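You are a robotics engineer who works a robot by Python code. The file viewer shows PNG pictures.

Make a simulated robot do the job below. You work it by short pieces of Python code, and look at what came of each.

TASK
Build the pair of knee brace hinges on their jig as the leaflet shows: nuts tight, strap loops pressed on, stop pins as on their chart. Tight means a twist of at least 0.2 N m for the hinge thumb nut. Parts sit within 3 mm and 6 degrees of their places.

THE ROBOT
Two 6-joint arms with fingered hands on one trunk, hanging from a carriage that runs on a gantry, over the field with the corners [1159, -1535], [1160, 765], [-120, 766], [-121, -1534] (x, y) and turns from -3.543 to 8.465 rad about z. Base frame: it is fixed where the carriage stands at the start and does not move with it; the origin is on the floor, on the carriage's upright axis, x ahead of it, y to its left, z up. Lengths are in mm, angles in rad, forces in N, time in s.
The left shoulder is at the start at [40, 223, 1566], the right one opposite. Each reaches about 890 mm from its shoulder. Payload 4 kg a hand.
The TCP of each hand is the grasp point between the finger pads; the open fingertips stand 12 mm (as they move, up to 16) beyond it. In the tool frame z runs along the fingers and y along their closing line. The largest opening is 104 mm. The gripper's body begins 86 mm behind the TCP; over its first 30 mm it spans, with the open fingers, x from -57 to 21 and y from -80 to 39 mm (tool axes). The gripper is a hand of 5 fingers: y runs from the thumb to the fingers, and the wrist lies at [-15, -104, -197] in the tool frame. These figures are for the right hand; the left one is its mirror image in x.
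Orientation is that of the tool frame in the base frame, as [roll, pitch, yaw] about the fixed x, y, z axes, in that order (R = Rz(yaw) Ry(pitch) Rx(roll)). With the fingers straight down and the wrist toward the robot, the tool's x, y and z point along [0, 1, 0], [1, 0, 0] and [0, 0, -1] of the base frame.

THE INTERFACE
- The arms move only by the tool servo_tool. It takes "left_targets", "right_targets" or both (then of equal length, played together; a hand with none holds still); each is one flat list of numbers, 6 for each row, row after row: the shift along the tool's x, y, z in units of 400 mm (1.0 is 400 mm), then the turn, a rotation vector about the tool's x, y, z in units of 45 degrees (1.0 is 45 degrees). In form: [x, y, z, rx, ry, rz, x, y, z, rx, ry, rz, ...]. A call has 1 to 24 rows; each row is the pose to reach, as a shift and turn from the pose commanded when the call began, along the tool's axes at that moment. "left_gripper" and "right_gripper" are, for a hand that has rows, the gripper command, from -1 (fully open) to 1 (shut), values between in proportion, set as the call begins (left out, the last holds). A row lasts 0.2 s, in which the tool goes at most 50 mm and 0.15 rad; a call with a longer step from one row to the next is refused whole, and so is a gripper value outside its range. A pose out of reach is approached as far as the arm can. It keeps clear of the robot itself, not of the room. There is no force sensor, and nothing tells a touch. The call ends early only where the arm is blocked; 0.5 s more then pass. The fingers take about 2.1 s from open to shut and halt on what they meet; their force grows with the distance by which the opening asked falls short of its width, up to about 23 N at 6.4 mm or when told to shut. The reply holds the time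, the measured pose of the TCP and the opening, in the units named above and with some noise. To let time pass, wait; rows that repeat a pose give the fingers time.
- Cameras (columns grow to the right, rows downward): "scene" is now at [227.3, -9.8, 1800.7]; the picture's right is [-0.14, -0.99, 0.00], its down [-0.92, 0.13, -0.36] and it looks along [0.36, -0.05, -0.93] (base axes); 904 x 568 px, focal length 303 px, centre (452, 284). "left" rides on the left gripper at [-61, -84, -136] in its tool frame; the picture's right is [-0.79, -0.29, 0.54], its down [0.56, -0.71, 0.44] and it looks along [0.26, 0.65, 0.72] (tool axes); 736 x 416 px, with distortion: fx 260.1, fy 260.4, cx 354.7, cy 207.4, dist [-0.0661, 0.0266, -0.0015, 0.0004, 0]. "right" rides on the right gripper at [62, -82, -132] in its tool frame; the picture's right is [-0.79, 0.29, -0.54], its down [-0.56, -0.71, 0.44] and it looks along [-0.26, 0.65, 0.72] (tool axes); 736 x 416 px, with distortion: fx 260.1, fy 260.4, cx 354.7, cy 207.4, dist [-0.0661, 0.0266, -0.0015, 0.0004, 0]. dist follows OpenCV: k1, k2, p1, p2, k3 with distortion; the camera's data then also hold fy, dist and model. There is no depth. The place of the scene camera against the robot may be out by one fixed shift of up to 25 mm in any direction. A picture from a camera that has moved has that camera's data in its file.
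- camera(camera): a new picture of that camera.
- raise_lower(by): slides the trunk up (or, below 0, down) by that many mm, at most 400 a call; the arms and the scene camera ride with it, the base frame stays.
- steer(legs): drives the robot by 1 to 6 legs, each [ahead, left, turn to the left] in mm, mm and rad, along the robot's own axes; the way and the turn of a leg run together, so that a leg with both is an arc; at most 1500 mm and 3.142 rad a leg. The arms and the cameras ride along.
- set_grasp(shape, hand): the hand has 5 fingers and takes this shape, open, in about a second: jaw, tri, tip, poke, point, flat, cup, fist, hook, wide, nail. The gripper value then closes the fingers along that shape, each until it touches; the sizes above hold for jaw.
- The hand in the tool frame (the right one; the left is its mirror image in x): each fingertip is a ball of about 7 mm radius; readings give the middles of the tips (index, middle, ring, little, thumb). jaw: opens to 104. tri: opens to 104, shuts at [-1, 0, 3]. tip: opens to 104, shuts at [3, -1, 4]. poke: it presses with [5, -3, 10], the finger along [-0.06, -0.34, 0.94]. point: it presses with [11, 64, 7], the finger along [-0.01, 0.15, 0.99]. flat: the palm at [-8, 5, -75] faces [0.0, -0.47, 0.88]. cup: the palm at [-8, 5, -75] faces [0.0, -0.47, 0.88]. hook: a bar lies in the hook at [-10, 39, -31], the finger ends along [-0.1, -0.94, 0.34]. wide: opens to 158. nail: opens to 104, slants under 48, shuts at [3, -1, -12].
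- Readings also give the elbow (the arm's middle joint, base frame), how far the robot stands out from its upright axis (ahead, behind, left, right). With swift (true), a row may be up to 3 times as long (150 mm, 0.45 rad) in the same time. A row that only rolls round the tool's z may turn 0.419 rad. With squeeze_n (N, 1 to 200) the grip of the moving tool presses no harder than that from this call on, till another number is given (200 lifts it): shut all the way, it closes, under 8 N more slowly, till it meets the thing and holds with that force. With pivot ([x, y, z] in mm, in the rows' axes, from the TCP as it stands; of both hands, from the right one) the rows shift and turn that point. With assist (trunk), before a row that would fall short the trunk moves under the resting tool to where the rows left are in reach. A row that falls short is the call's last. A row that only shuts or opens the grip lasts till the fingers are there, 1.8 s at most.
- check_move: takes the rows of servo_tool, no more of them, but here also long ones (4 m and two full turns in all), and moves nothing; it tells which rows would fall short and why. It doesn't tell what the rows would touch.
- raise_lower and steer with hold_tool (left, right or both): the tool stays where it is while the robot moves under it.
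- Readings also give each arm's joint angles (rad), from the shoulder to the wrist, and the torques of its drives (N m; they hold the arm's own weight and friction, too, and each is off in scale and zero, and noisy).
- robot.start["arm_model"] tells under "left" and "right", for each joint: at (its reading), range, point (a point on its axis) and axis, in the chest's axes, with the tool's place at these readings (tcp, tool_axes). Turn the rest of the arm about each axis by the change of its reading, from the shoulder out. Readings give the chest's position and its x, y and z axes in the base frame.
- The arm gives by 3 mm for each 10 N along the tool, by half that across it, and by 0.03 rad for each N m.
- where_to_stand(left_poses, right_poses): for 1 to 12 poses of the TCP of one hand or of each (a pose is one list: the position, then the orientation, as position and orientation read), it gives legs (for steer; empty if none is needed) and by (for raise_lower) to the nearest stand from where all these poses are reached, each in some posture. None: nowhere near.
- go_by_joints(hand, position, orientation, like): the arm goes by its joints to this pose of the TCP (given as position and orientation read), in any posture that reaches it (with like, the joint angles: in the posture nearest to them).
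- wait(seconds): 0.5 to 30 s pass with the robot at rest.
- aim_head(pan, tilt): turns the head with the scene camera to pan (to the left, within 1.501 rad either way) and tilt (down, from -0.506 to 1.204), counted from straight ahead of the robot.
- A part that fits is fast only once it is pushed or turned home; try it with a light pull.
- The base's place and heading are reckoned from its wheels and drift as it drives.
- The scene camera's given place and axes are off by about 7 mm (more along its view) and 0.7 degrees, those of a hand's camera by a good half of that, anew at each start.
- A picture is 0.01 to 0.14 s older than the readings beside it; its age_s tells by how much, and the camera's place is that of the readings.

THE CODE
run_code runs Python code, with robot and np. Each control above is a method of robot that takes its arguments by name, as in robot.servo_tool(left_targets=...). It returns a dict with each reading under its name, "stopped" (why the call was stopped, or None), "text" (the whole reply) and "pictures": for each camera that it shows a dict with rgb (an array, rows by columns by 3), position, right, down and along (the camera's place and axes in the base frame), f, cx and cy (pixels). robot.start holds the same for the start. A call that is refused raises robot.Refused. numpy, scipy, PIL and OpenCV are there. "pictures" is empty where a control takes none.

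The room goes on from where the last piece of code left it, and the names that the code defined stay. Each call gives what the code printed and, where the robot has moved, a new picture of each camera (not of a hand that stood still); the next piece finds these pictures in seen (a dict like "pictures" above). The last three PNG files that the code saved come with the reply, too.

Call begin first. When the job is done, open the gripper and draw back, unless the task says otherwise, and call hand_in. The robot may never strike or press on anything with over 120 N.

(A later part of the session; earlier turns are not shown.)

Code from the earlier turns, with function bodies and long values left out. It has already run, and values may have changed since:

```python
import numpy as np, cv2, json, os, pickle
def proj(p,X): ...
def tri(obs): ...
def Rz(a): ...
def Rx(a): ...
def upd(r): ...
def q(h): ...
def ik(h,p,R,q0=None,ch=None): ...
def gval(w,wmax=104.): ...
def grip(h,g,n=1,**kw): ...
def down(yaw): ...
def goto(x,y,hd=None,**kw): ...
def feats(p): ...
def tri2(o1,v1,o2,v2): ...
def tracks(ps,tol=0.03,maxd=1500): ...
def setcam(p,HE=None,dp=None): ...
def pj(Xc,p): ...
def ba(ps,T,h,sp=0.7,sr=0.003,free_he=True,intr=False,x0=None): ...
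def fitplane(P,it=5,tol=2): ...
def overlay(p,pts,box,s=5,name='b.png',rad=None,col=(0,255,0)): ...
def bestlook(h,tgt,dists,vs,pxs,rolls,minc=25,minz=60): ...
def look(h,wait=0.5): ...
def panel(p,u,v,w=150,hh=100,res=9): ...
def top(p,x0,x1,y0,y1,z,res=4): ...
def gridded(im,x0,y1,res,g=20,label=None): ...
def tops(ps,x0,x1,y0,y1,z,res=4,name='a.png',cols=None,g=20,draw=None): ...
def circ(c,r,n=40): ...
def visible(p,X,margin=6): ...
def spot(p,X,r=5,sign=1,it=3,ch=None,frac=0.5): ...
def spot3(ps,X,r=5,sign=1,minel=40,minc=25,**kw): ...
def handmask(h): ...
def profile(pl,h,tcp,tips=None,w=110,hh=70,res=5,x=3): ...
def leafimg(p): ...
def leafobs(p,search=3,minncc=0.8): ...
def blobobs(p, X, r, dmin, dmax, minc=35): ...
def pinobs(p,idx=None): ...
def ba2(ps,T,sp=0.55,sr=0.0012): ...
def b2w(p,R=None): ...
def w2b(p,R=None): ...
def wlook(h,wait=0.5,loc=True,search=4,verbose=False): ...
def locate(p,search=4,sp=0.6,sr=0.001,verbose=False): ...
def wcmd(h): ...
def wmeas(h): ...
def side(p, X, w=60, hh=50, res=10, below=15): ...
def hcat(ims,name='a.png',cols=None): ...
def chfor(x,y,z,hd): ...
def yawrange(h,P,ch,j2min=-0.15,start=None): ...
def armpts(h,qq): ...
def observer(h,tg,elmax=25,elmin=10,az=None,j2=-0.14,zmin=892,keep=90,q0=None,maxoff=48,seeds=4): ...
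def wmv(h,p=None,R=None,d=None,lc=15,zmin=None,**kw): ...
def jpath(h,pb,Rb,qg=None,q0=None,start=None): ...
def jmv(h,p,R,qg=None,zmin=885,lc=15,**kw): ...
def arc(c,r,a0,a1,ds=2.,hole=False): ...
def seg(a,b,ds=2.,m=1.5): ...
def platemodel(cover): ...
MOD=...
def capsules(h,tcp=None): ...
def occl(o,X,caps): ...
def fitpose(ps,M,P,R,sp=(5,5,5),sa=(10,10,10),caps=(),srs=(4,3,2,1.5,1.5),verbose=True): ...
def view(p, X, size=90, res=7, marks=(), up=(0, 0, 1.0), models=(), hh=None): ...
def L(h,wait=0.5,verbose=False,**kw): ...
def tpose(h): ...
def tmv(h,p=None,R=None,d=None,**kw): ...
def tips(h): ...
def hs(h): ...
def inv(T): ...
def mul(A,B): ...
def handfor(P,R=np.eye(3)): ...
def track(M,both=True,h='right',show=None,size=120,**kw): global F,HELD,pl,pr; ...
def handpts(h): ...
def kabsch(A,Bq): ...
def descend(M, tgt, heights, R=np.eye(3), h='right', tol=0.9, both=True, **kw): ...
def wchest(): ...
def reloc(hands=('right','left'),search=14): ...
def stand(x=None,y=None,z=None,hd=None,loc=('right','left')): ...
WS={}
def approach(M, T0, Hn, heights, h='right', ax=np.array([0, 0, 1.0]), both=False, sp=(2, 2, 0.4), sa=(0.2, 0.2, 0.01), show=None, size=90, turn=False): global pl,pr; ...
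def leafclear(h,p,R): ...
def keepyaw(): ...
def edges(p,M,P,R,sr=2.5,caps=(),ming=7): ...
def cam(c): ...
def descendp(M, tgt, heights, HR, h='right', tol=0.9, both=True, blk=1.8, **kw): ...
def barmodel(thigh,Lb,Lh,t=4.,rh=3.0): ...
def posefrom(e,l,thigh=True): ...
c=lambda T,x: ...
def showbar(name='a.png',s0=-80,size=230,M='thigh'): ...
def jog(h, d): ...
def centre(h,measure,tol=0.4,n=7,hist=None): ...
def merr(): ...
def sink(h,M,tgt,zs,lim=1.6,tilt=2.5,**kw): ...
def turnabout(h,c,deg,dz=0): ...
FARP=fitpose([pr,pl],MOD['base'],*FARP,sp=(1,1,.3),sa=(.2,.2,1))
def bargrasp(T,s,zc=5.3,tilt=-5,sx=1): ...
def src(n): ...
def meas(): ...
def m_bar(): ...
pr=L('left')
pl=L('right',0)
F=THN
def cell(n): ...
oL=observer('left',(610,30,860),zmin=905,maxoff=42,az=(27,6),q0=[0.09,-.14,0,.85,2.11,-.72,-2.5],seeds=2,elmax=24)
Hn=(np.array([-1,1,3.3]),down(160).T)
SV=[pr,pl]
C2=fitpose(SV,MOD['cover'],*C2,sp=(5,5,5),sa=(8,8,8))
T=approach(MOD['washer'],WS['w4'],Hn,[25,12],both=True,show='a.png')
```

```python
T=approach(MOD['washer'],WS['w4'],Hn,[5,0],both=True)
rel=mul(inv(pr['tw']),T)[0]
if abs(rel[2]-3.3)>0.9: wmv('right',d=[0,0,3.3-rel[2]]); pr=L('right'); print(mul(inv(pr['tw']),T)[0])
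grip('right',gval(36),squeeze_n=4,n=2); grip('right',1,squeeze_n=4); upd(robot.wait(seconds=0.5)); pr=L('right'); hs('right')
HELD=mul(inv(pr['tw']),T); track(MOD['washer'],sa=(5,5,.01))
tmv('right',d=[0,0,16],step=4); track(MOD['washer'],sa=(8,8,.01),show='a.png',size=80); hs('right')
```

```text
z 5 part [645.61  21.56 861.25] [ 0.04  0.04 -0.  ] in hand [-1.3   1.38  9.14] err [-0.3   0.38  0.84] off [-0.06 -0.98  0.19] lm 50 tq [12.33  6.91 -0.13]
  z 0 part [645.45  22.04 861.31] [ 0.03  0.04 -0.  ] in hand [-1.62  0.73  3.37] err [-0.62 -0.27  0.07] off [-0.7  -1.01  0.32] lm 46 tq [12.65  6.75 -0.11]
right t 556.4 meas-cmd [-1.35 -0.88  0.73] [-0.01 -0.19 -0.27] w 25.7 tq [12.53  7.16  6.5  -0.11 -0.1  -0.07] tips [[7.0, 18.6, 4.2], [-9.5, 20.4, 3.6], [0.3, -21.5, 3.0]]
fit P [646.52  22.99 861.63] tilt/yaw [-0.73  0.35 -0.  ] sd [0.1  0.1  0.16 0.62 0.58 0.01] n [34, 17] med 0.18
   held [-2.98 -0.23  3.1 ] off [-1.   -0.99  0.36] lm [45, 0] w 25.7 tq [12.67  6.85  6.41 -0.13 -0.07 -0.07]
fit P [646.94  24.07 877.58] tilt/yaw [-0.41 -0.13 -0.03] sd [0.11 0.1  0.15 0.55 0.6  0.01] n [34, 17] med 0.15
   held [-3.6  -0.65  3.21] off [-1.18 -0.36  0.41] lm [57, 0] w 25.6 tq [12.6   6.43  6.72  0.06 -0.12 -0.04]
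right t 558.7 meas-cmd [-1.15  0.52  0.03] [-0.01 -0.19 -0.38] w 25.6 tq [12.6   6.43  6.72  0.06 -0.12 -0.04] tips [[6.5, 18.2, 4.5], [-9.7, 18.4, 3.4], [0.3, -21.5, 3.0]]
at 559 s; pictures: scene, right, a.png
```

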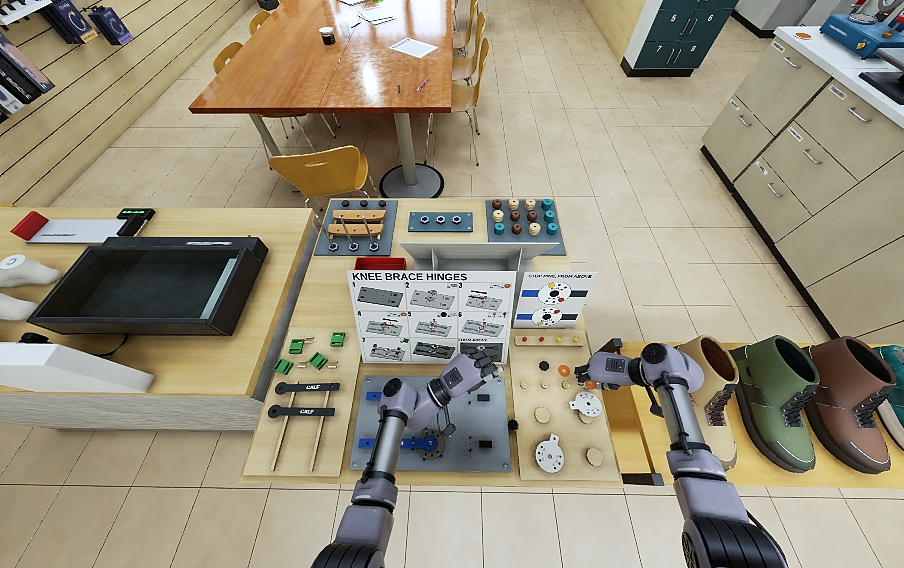

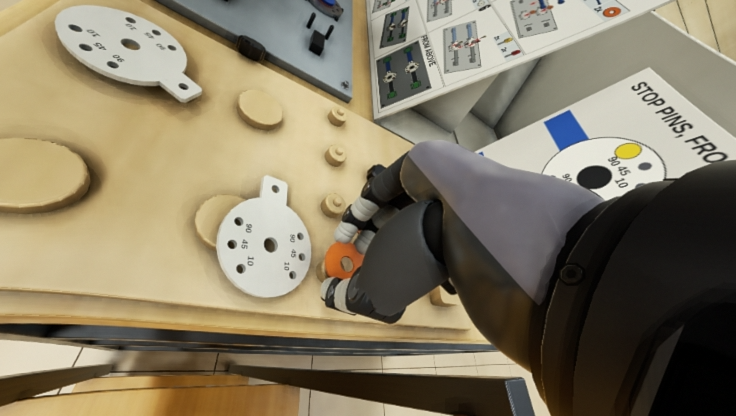

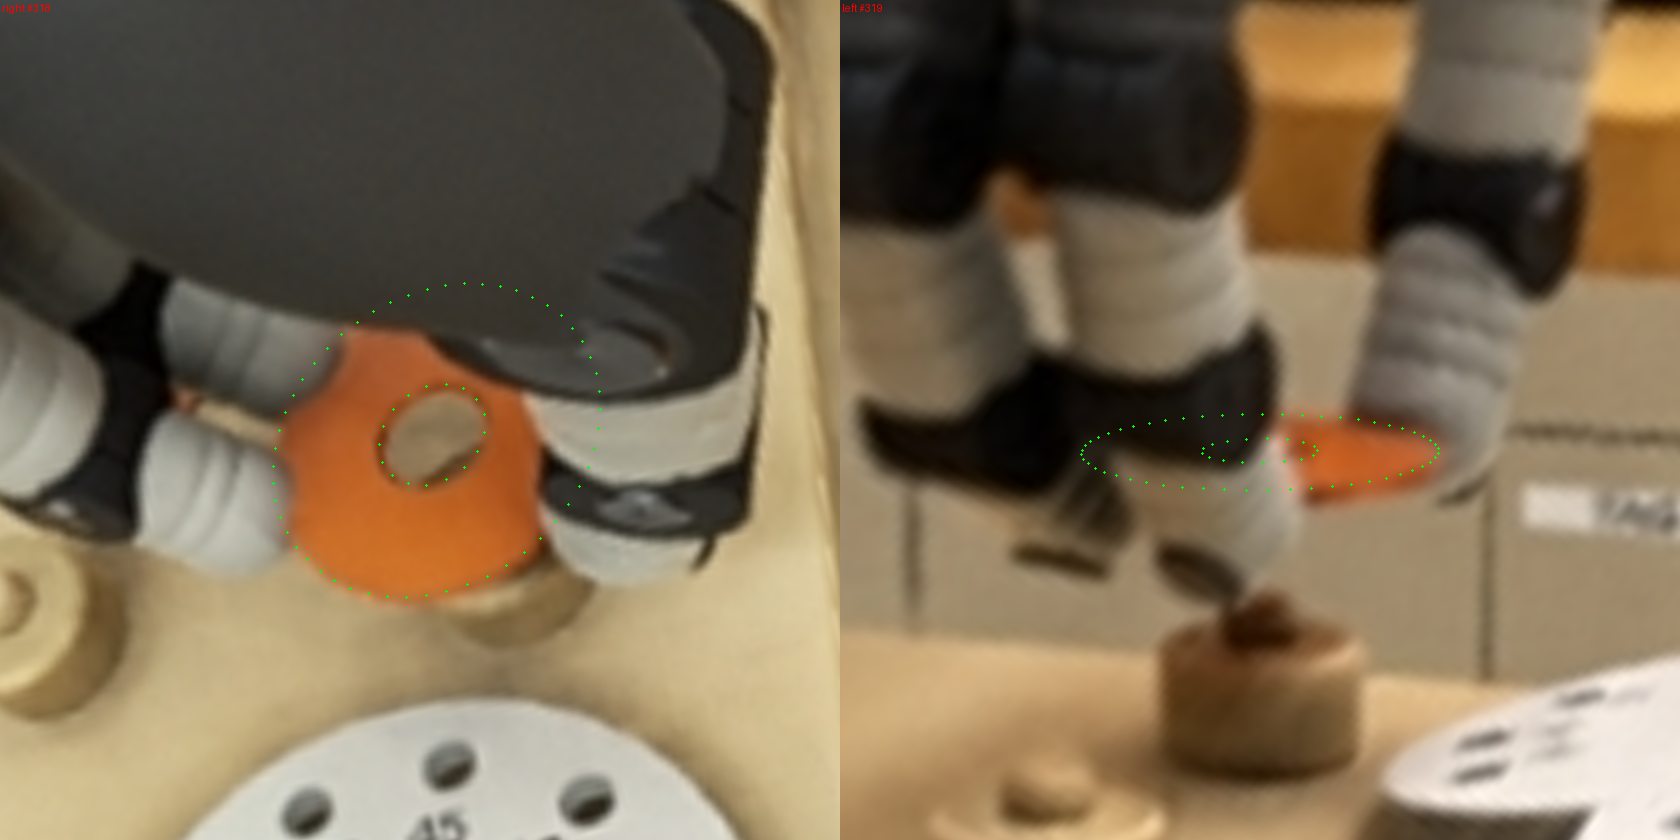

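```python
tmv('right',d=[0,0,40],step=10); tmv('right',[560,-30,935],down(122),step=20,astep=.08)
stand(27,-490,1490)
oLf=observer('left',(220,-40,870),zmin=900,maxoff=42,az=(27,3),q0=q('left'),seeds=1,elmax=24)
jmv('left',*oLf,zmin=890)
tgt=np.r_[FARP[0][:2],864.6]; HR=down(118)
print(ik('right',*w2b(tgt,HR)))
tmv('right',tgt+[0,0,45]-HR@HELD[0],HR,step=20); tmv('right',tgt+[0,0,26]-HR@HELD[0],HR,step=8)
track(MOD['washer'],sa=(5,5,.01),sp=(3,3,3),srs=(6,4,3,2,1.5),show='a.png',size=80)
B=fitpose([pr,pl],MOD['base'],*FARP,sp=(1,1,.3),sa=(.2,.2,1))
```

```text
stand [  24.62 -489.15 1488.98] hd 89.68
  reloc right n 68 med 0.05 dp [0.1  0.16 0.08] [-0.05 -0.04 -0.04]
  reloc left n 49 med 0.05 dp [1.24 1.03 0.54] [-0.04  0.02  0.04]
  WB yaw 0.01 shift at the jig [0.3  0.38 0.09] chest [  25.28 -488.55 1489.29]
observer left p [ 92.18   3.62 969.04] d 252 px 582 278 el 19 az 24 cost 187 zmin 900 x range -194.0 116.0 q [ 0.13 -0.14  0.    1.09  1.86 -1.01 -2.14]
(array([ 0.06, -0.06,  0.  ,  1.4 ,  0.3 , -0.9 , -0.63]), 6.532461710888041e-10)
fit P [219.45 -14.94 890.6 ] tilt/yaw [ -0.25  -0.69 -41.73] sd [0.1  0.14 0.07 0.37 0.29 0.01] n [34, 29] med 0.20
   held [-2.5  -1.46  2.98] off [ 0.56 -0.7  -0.22] lm [44, 24] w 25.7 tq [ 9.04 -1.22  7.83 -0.34  0.42 -0.07]
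fit P [219.83 -12.68 857.31] tilt/yaw [0.08 0.05 0.25] sd [0.07 0.05 0.05 0.09 0.08 0.14] n [113, 176] med 0.19
at 569 s; pictures: scene, right, left, a.png
```

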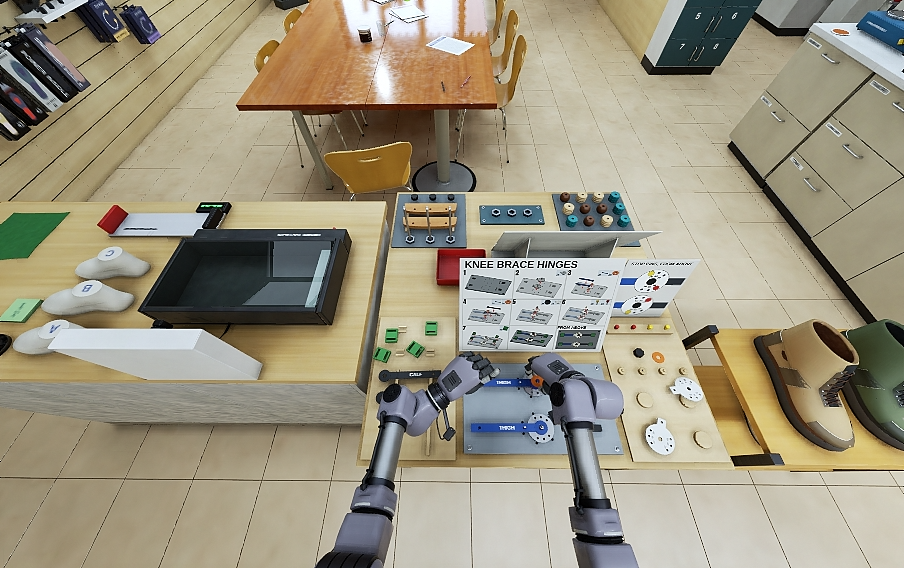

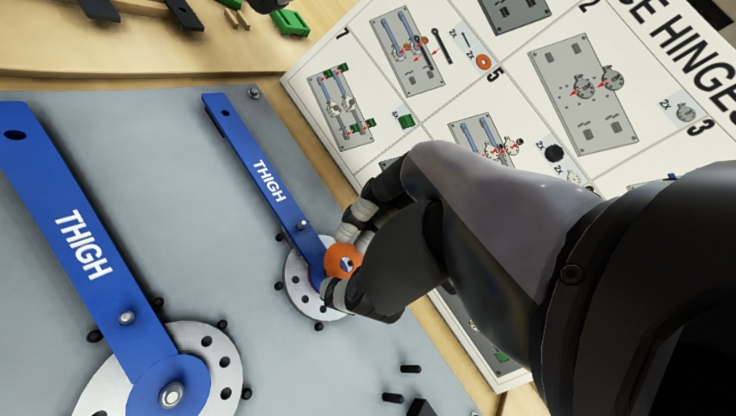

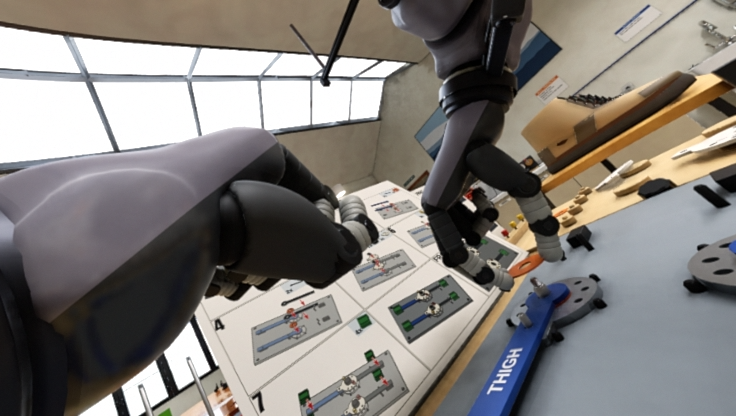

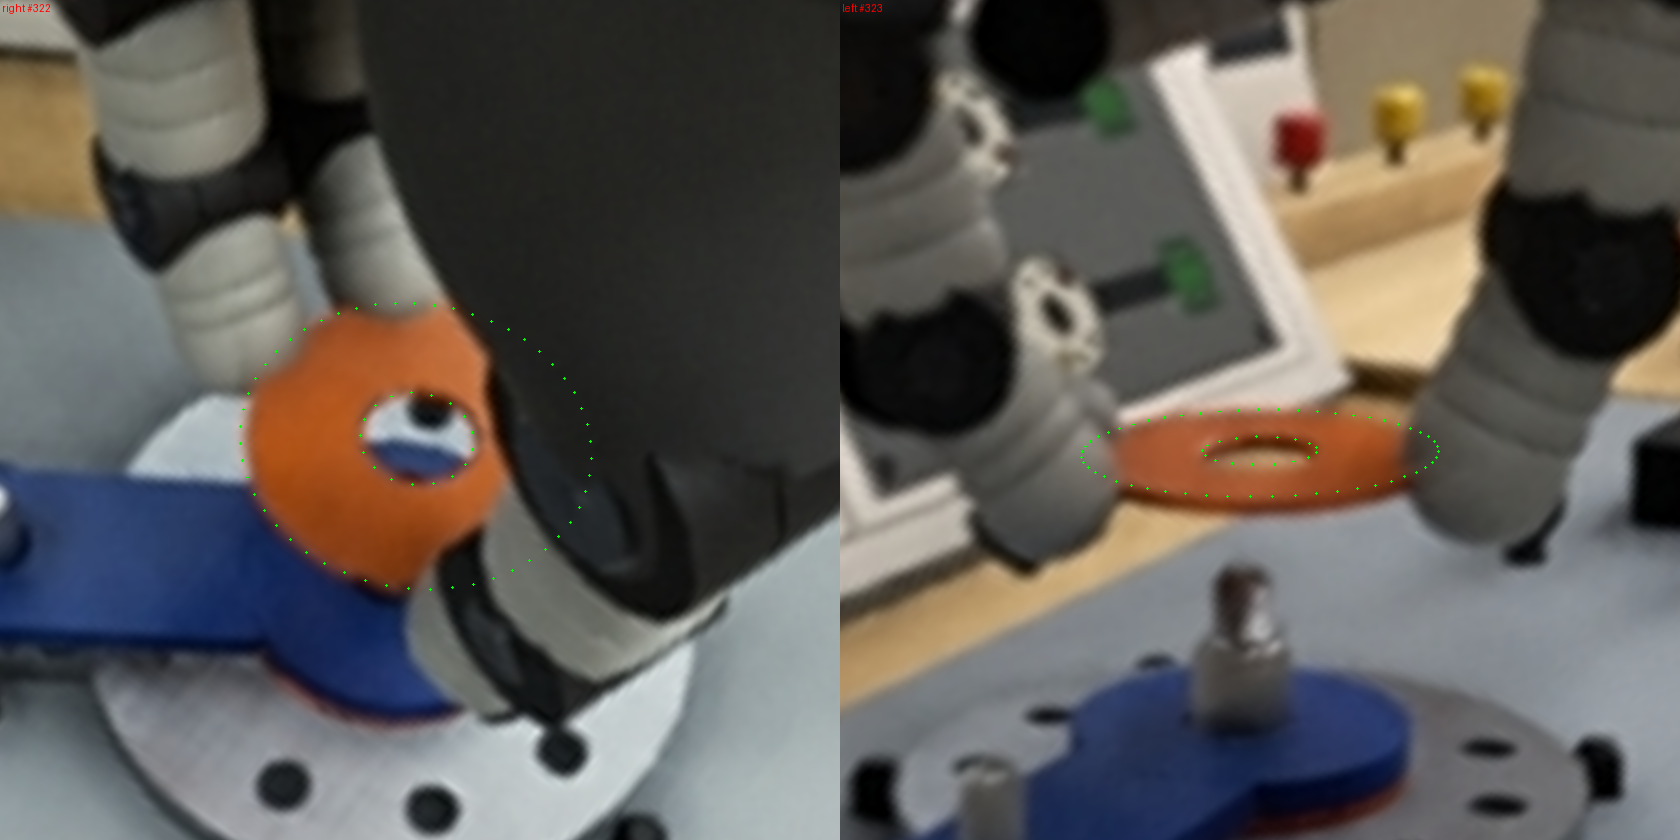

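```python
tgt=np.r_[B[0][:2],864.6]
def m_w():
    track(MOD['washer'],sa=(4,4,.01)); return (F[0]-tgt)[:2]
wmv('right',d=[0,2,-7],step=3)
ok=centre('right',m_w,tol=0.6,n=5); print(ok)
if ok: ok=sink('right',MOD['washer'],tgt,[12,6.5],tilt=8,sa=(4,4,.01))
ims=[view(p,tgt+[0,0,5],80,9) for p in (pr,pl)]
if ok:
    grip('right',gval(42)); upd(robot.wait(seconds=0.7)); wmv('right',d=[0,0,40],step=8)
    pr=L('right'); pl=L('left',0)
    Wf2=fitpose([pr,pl],MOD['washer'],tgt,np.eye(3),sa=(5,5,.01))
hcat(ims+[view(p,tgt+[0,0,5],80,9) for p in (pr,pl)],'a.png',2)
```

```text
fit P [219.31 -12.62 883.57] tilt/yaw [  0.35   0.01 -41.7 ] sd [0.1  0.11 0.07 0.4  0.29 0.01] n [32, 29] med 0.20
   held [-2.47 -1.26  2.7 ] off [ 0.54 -0.54 -0.53] lm [40, 22] w 25.6 tq [ 9.14 -1.41  7.62 -0.38  0.47 -0.08]
   centre 0 err [-0.53  0.06]
True
fit P [219.4  -11.92 876.66] tilt/yaw [  0.1   -0.93 -41.71] sd [0.1  0.13 0.08 0.39 0.32 0.01] n [30, 29] med 0.20
   held [-2.5  -1.59  2.81] off [ 0.45  0.44 -0.35] lm [37, 26] w 25.6 tq [ 9.35 -1.23  8.05 -0.41  0.46 -0.05]
   z 12 err [-0.44  0.75 12.06] tilt 0.9
fit P [219.23 -12.04 871.42] tilt/yaw [ -2.45   2.02 -41.74] sd [0.08 0.12 0.09 0.4  0.35 0.01] n [31, 29] med 0.23
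   held [-2.56 -1.33  2.13] off [ 0.36  0.06 -0.72] lm [37, 28] w 25.5 tq [ 9.39 -1.27  7.29 -0.39  0.51 -0.08]
   z 6.5 err [-0.6   0.63  6.82] tilt 3.2
fit P [219.24 -13.36 864.51] tilt/yaw [ 1.81 -0.42 -0.01] sd [0.09 0.08 0.07 0.26 0.31 0.01] n [50, 50] med 0.27
at 578 s; pictures: scene, right, a.png
```

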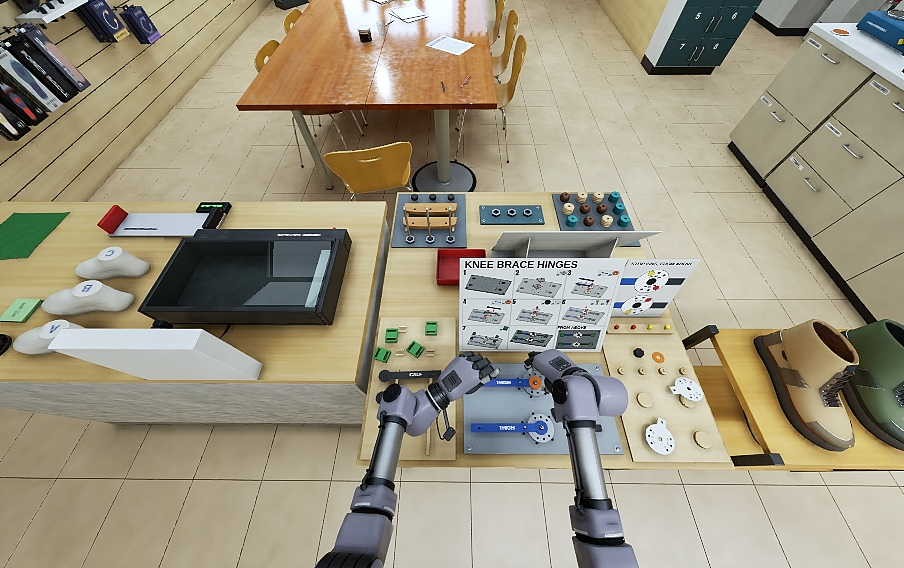

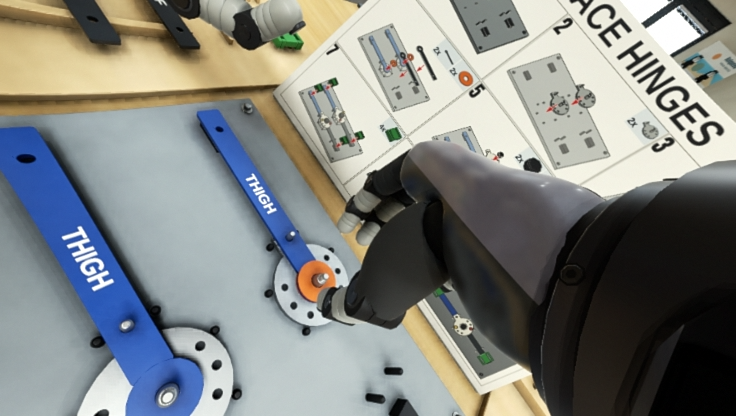

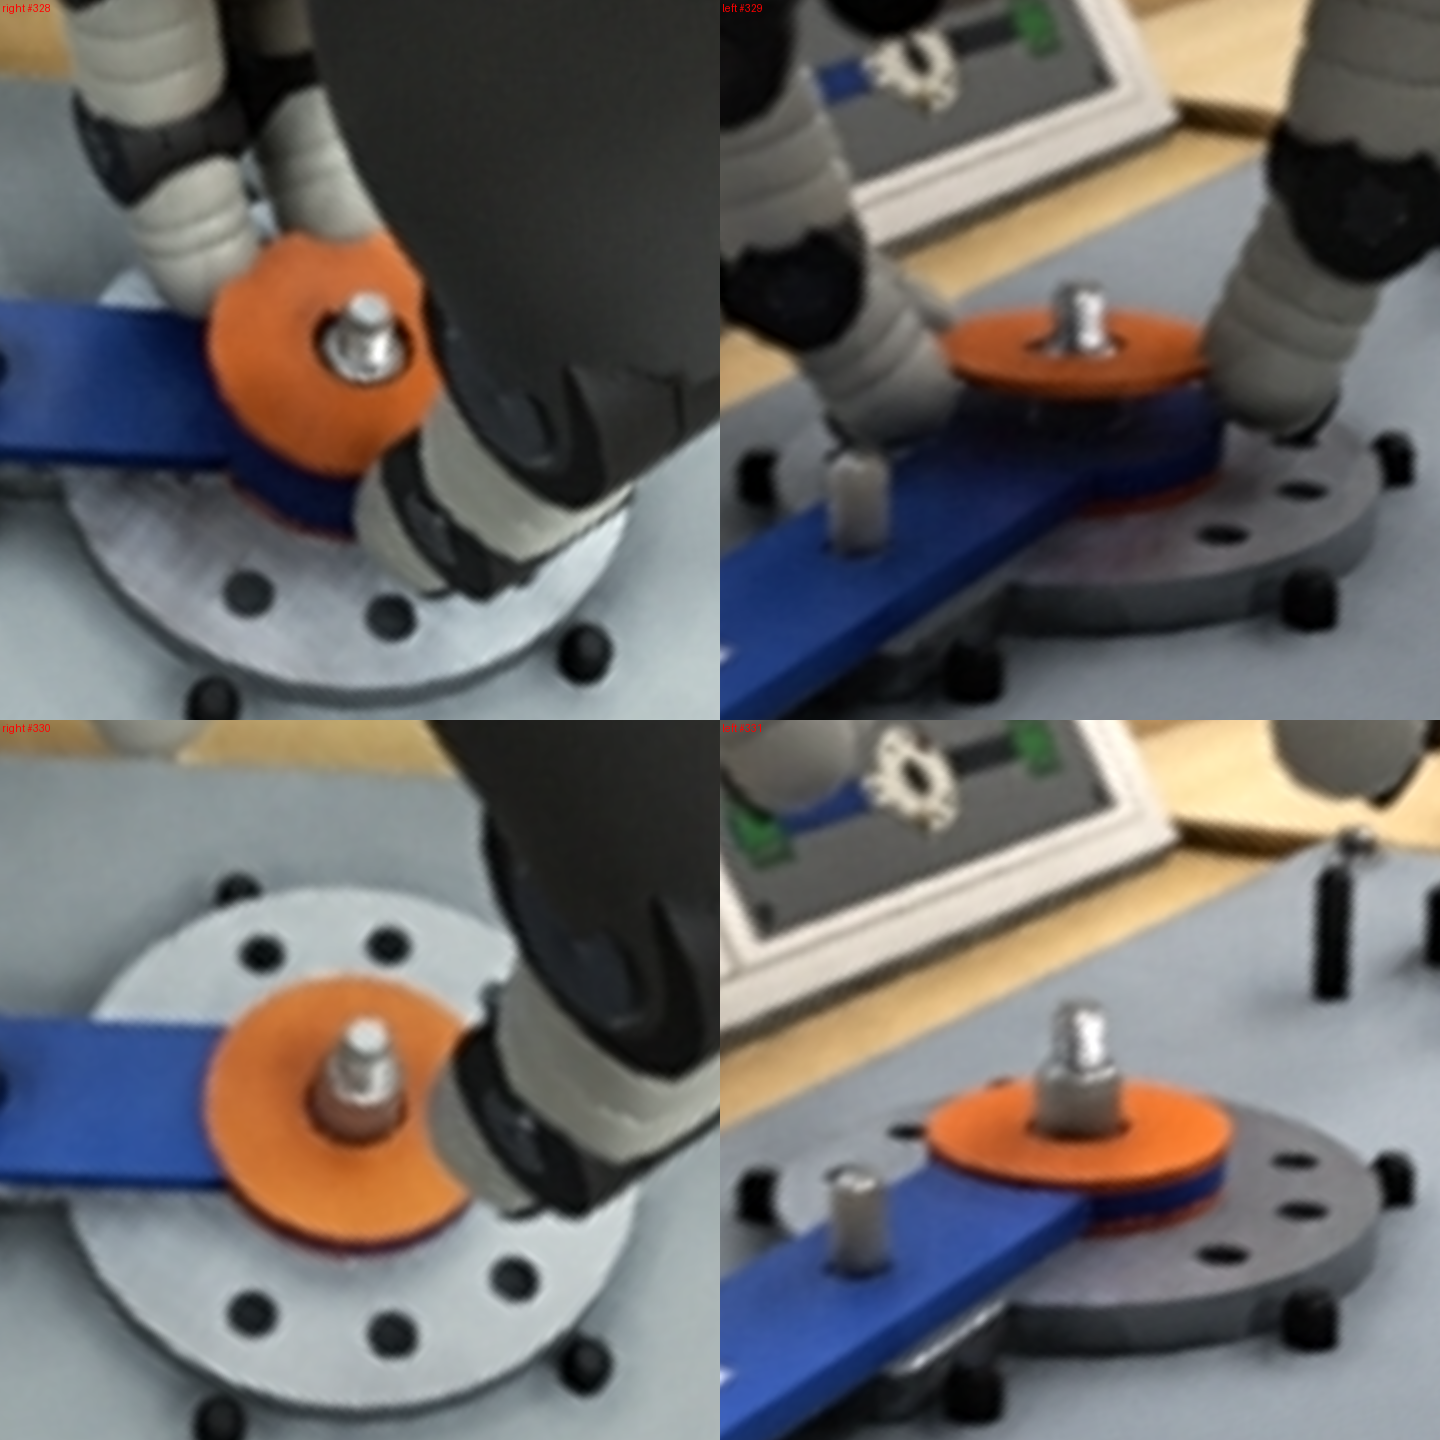

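```python
wmv('right',[240,-40,940],down(130))
upd(robot.set_grasp(shape='nail',hand='right')); grip('right',gval(44))
p_,R_=wcmd('left'); print(leafclear('left',p_+[0,29,0],R_),leafclear('left',p_+[275,29,0],R_))
stand(300,-460,1490)
Hn=(np.array([4.2,-0.6,-5.0]),down(135).T)
T=approach(MOD['washer'],WS['w2'],Hn,[55,28],both=True,show='a.png',size=160)
hcat([profile(pl,'right',pr['tw'],tips('right'),res=9,x=4)],'b.png')
```

```text
61.84100679373124 61.99190203058244
stand [ 296.87 -460.2  1489.99] hd 89.45
  reloc right n 57 med 0.07 dp [ 0.49 -1.42  0.09] [-0.03  0.04 -0.04]
  WB yaw -0.03 shift at the jig [ 0.75 -0.84  0.18] chest [ 297.16 -461.48 1490.08]
  z 55 part [593.11  65.29 849.23] [ 0.01 -0.01 -0.  ] in hand [ 4.87 -1.44 48.21] err [ 0.67 -0.84 -1.79] off [ 0.8   1.06 -1.04] lm 15 tq [13.65  7.01  0.24]
  z 28 part [593.44  64.42 849.3 ] [-0.09  0.1  -0.  ] in hand [ 3.71  0.65 23.75] err [-0.49  1.25  0.75] off [ 1.48 -1.29 -0.21] lm 6 tq [13.39  7.51  0.18]
at 588 s; pictures: scene, right, left, a.png, b.png
```

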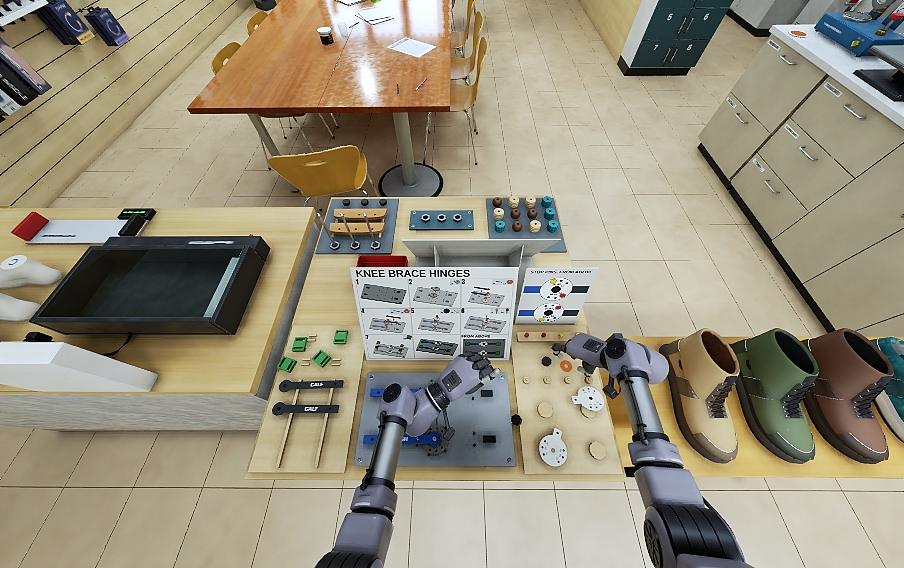

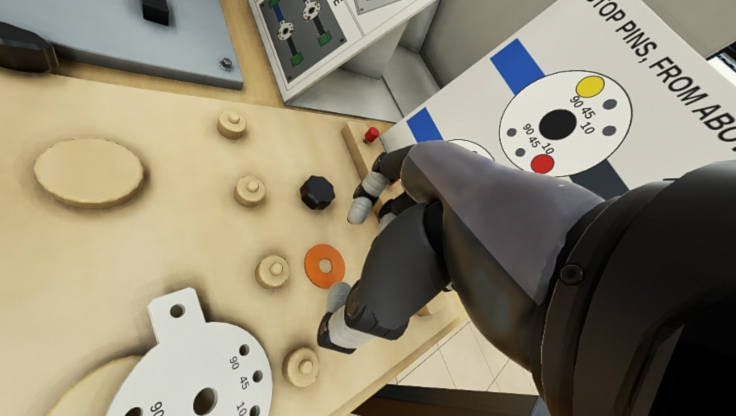

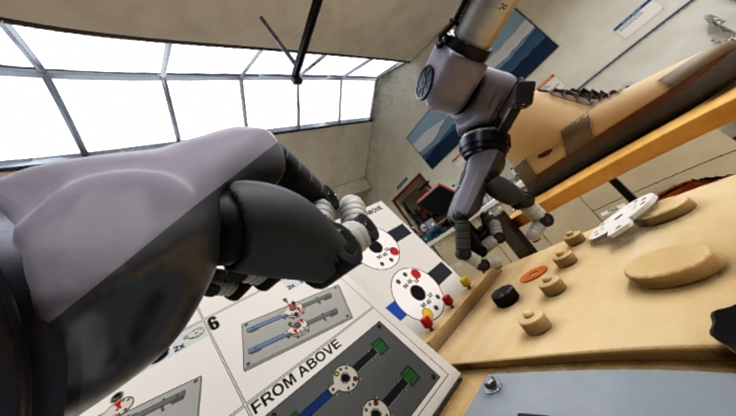

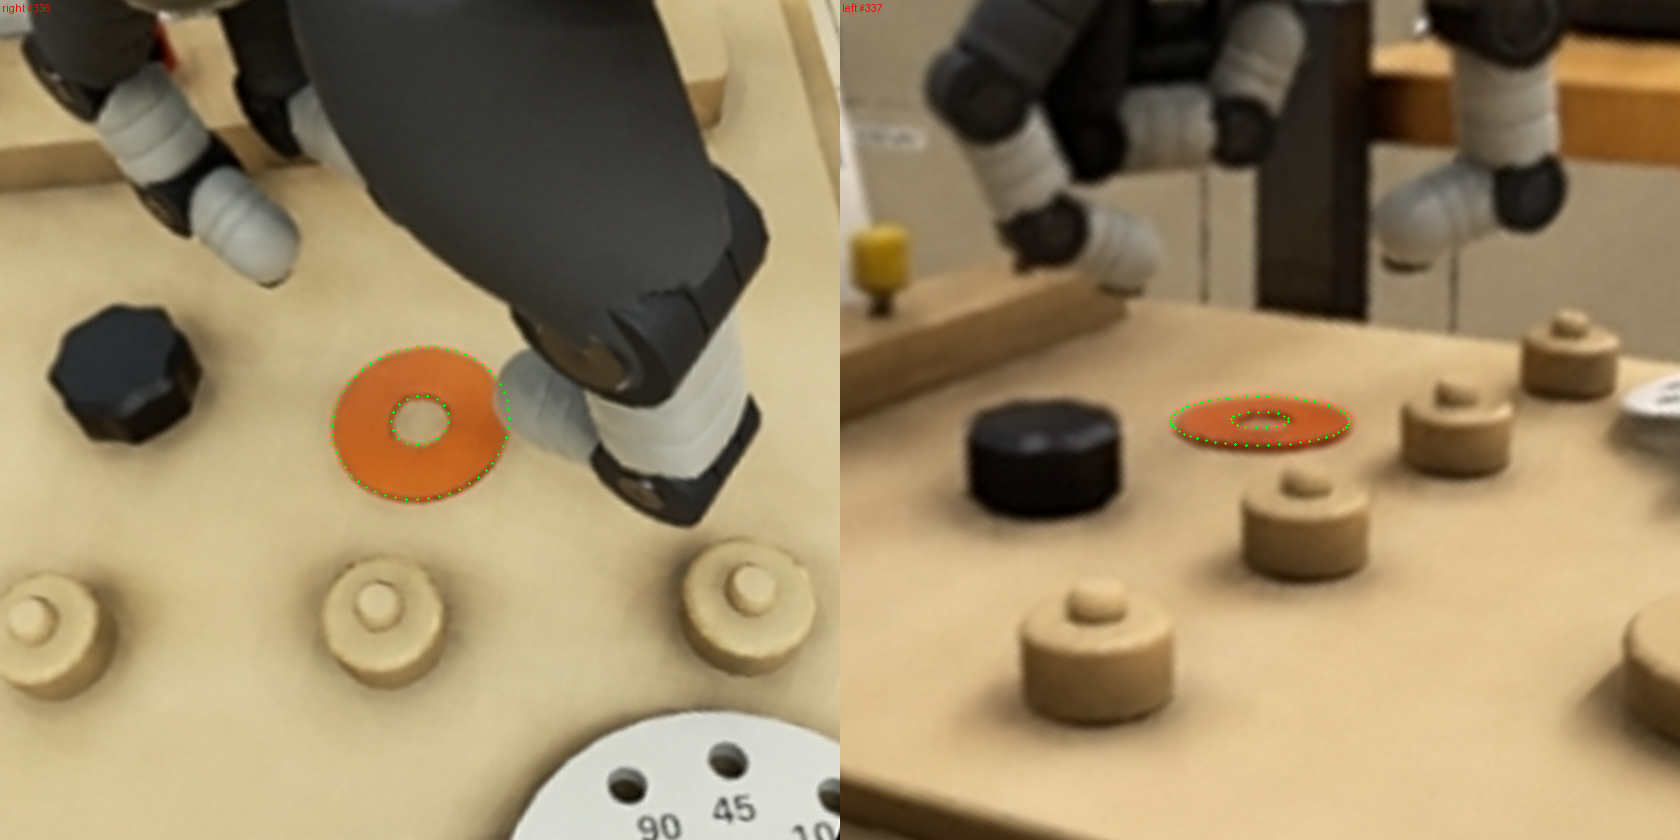

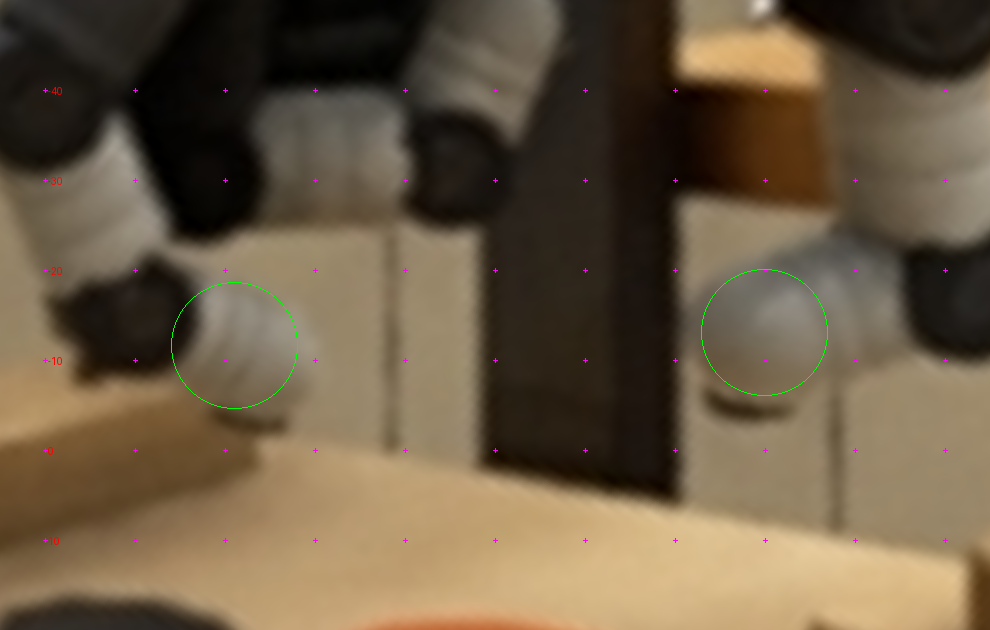

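```python
def unview(p,X,size,res,px,up=(0,0,1.),hh=None):
    X=np.array(X,float); o=p['position']; v=X-o; d=np.linalg.norm(v); v/=d; hh=hh or size
    if abs(v[2])>0.8 and tuple(up)==(0,0,1.): up=(0,1.,0)
    a=np.cross(v,up); a/=np.linalg.norm(a); b=np.cross(v,a)
    return proj(p,X+a*(px[0]/res-size/2)+b*(px[1]/res-hh/2))
def triv(X,size,res,a,b,ps=None):
    ps=ps or (pr,pl); return tri([(ps[0],unview(ps[0],X,size,res,a)),(ps[1],unview(ps[1],X,size,res,b))])
ti=inv(pr['tw'])
for nm,a_,b_ in [('thumb ip',(675,455),(690,195)),('index dip',(190,185),(205,235)),('nut top',(118,358),(203,420)),('peg3',(378,603),(617,388)),('peg4',(752,587),(730,320)),('peg2',(30,620),(465,478))]:
    X_,e_=triv(T[0],160,840/160,a_,b_); print(nm,X_,e_,'tool',ti[0]+ti[1]@X_)
for y_ in (100,105,110,115): print(y_,ik('right',*w2b(*mul(T,inv((Hn[0],down(y_).T))))))
```

```text
thumb ip [633.91  28.74 890.23] [3.63, 1.73] tool [ -0.37 -53.15 -17.19]
index dip [558.56  89.3  889.39] [1.59, 1.06] tool [ 10.47  42.92 -16.39]
nut top [536.91  74.78 862.12] [0.01, 0.01] tool [36.39 47.83 10.58]
peg3 [588.4   22.26 862.38] [0.45, 0.3] tool [ 36.82 -25.72  10.25]
peg4 [646.32  22.18 862.73] [0.07, 0.04] tool [ -4.23 -66.57  10.35]
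peg2 [530.12  22.25 862.06] [0.44, 0.38] tool [78.2  15.32 10.12]
100 (array([ 0.23,  0.09,  0.  ,  1.09,  0.3 , -0.69, -0.35]), 1.8002056438506133e-13)
105 (array([ 0.24,  0.11,  0.  ,  1.08,  0.4 , -0.72, -0.49]), 9.842747714848048e-11)
110 (array([ 0.26,  0.12,  0.  ,  1.06,  0.49, -0.76, -0.62]), 8.11082113344127e-13)
115 (array([ 0.28,  0.14,  0.  ,  1.04,  0.57, -0.8 , -0.74]), 3.7500451070140466e-13)
at 588 s; pictures: none, as the robot has not moved
```

```python
Hn=(np.array([4.2,-0.6,-5.0]),down(113).T)
T=approach(MOD['washer'],(np.array([593.2,64.7,848.9]),np.eye(3)),Hn,[28,16,8],both=True,show='a.png',size=160)
```

```text
z 28 part [594.33  63.42 849.32] [-0.17  0.19 -0.  ] in hand [ 3.1  -1.55 24.06] err [-1.1  -0.95  1.06] off [ 1.27 -2.11  1.27] lm 0 tq [12.2   7.56  0.41]
  z 16 part [593.6   64.07 849.48] [-0.38  0.3  -0.  ] in hand [ 4.14 -1.28  9.11] err [-0.06 -0.68 -1.89] off [ 0.23 -0.85 -0.47] lm 0 tq [11.93  8.    0.4 ]
  z 8 part [594.47  65.01 848.93] [-0.13  0.26 -0.  ] in hand [3.25 0.66 5.06] err [-0.95  1.26  2.06] off [ 0.72 -1.45  1.02] lm 0 tq [12.59  7.65  0.43]
at 592 s; pictures: scene, right, a.png
```

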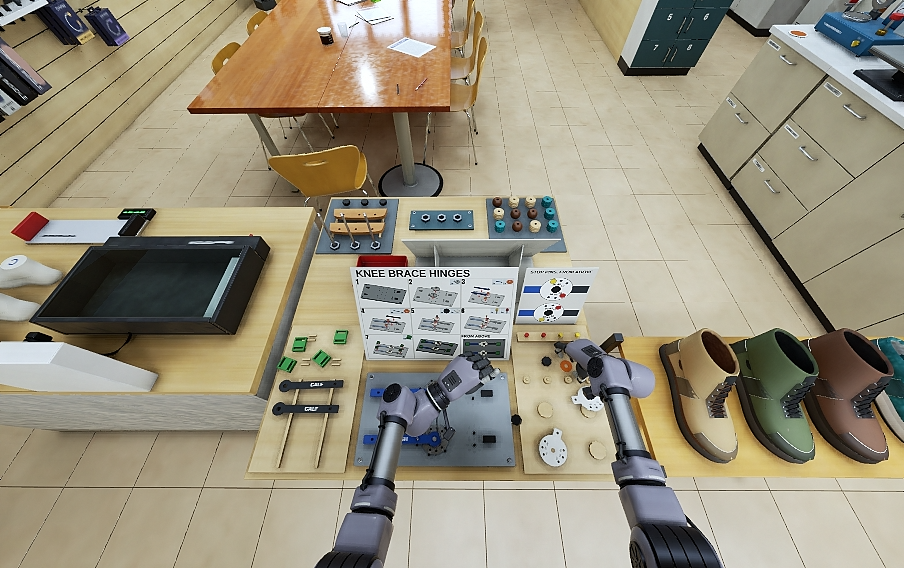

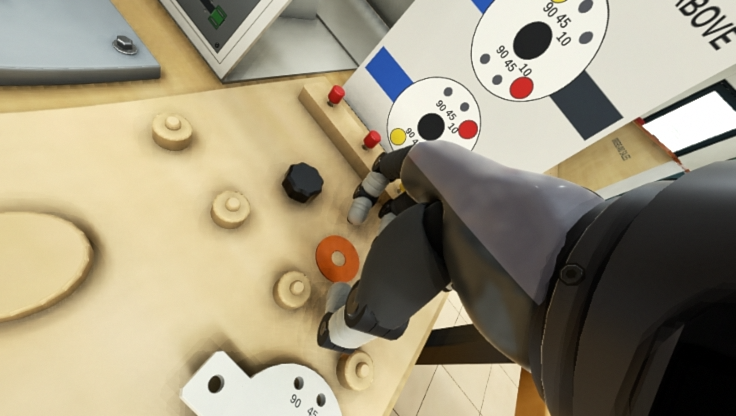

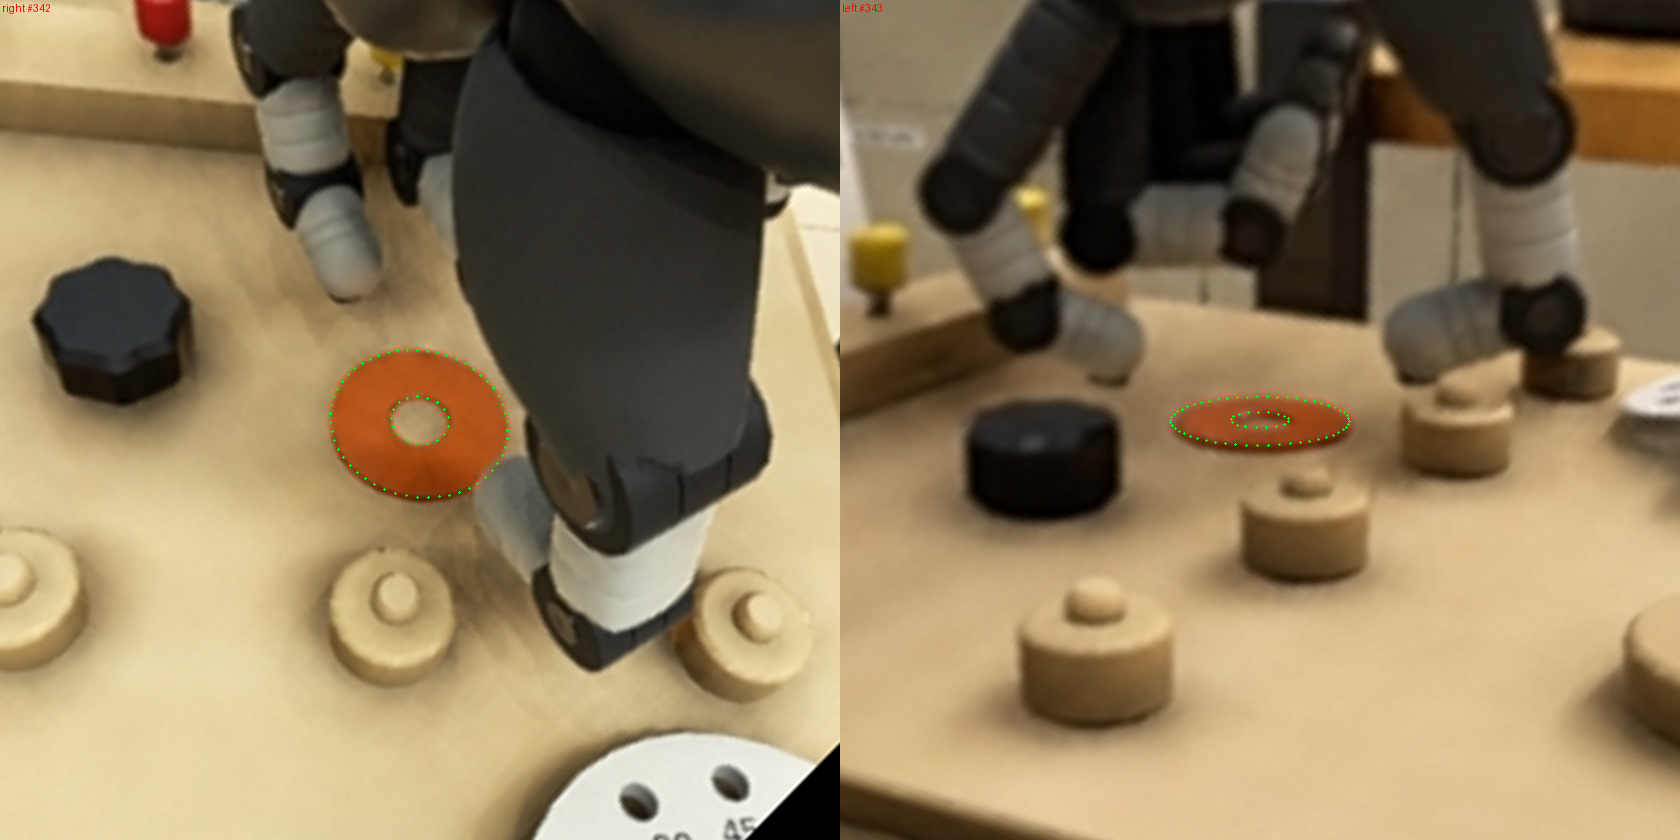

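```python
rel=mul(inv(pr['tw']),T)[0]; d_=pr['tw'][1]@(rel-Hn[0]); print(d_)
wmv('right',d=[d_[0],d_[1],d_[2]+3],step=3); pr=L('right'); pl=L('left',0); T=fitpose([pr,pl],MOD['washer'],*T,sp=(2,2,1),sa=(.2,.2,.01)); rel=mul(inv(pr['tw']),T)[0]; print(rel); hs('right')
wmv('right',d=[0,0,-(rel[2]+5)-1.5],step=2); pr=L('right'); pl=L('left',0); T=fitpose([pr,pl],MOD['washer'],*T,sp=(2,2,1),sa=(.2,.2,.01)); rel=mul(inv(pr['tw']),T)[0]; print(rel); hs('right')
hcat([view(p,T[0],90,9) for p in (pr,pl)],'a.png')
```

```text
[  0.36   1.53 -10.06]
fit P [594.61  65.23 848.51] tilt/yaw [-0.16  0.47 -0.  ] sd [0.05 0.07 0.07 0.16 0.16 0.01] n [65, 53] med 0.11
[ 5.15 -0.57 -1.42]
right t 593.6 meas-cmd [ 1.76 -0.88  1.19] [-0.02  0.32  0.04] w 42.9 tq [12.56  3.15  7.42 -0.36  0.38 -0.07] tips [[8.9, 28.9, -11.6], [-10.2, -4.2, -47.7], [0.9, -29.9, -13.1]]
fit P [593.5   65.08 849.15] tilt/yaw [-0.23  0.57 -0.  ] sd [0.05 0.08 0.08 0.17 0.17 0.01] n [65, 53] med 0.20
[ 4.81 -2.5  -6.16]
right t 594.8 meas-cmd [-0.44  0.62  2.17] [0.04 0.35 0.04] w 42.3 tq [11.61  3.19  5.58 -0.3   0.27 -0.17] tips [[8.0, 26.8, -11.9], [-10.2, -4.2, -47.7], [0.9, -29.9, -13.1]]
at 595 s; pictures: scene, right, a.png
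```

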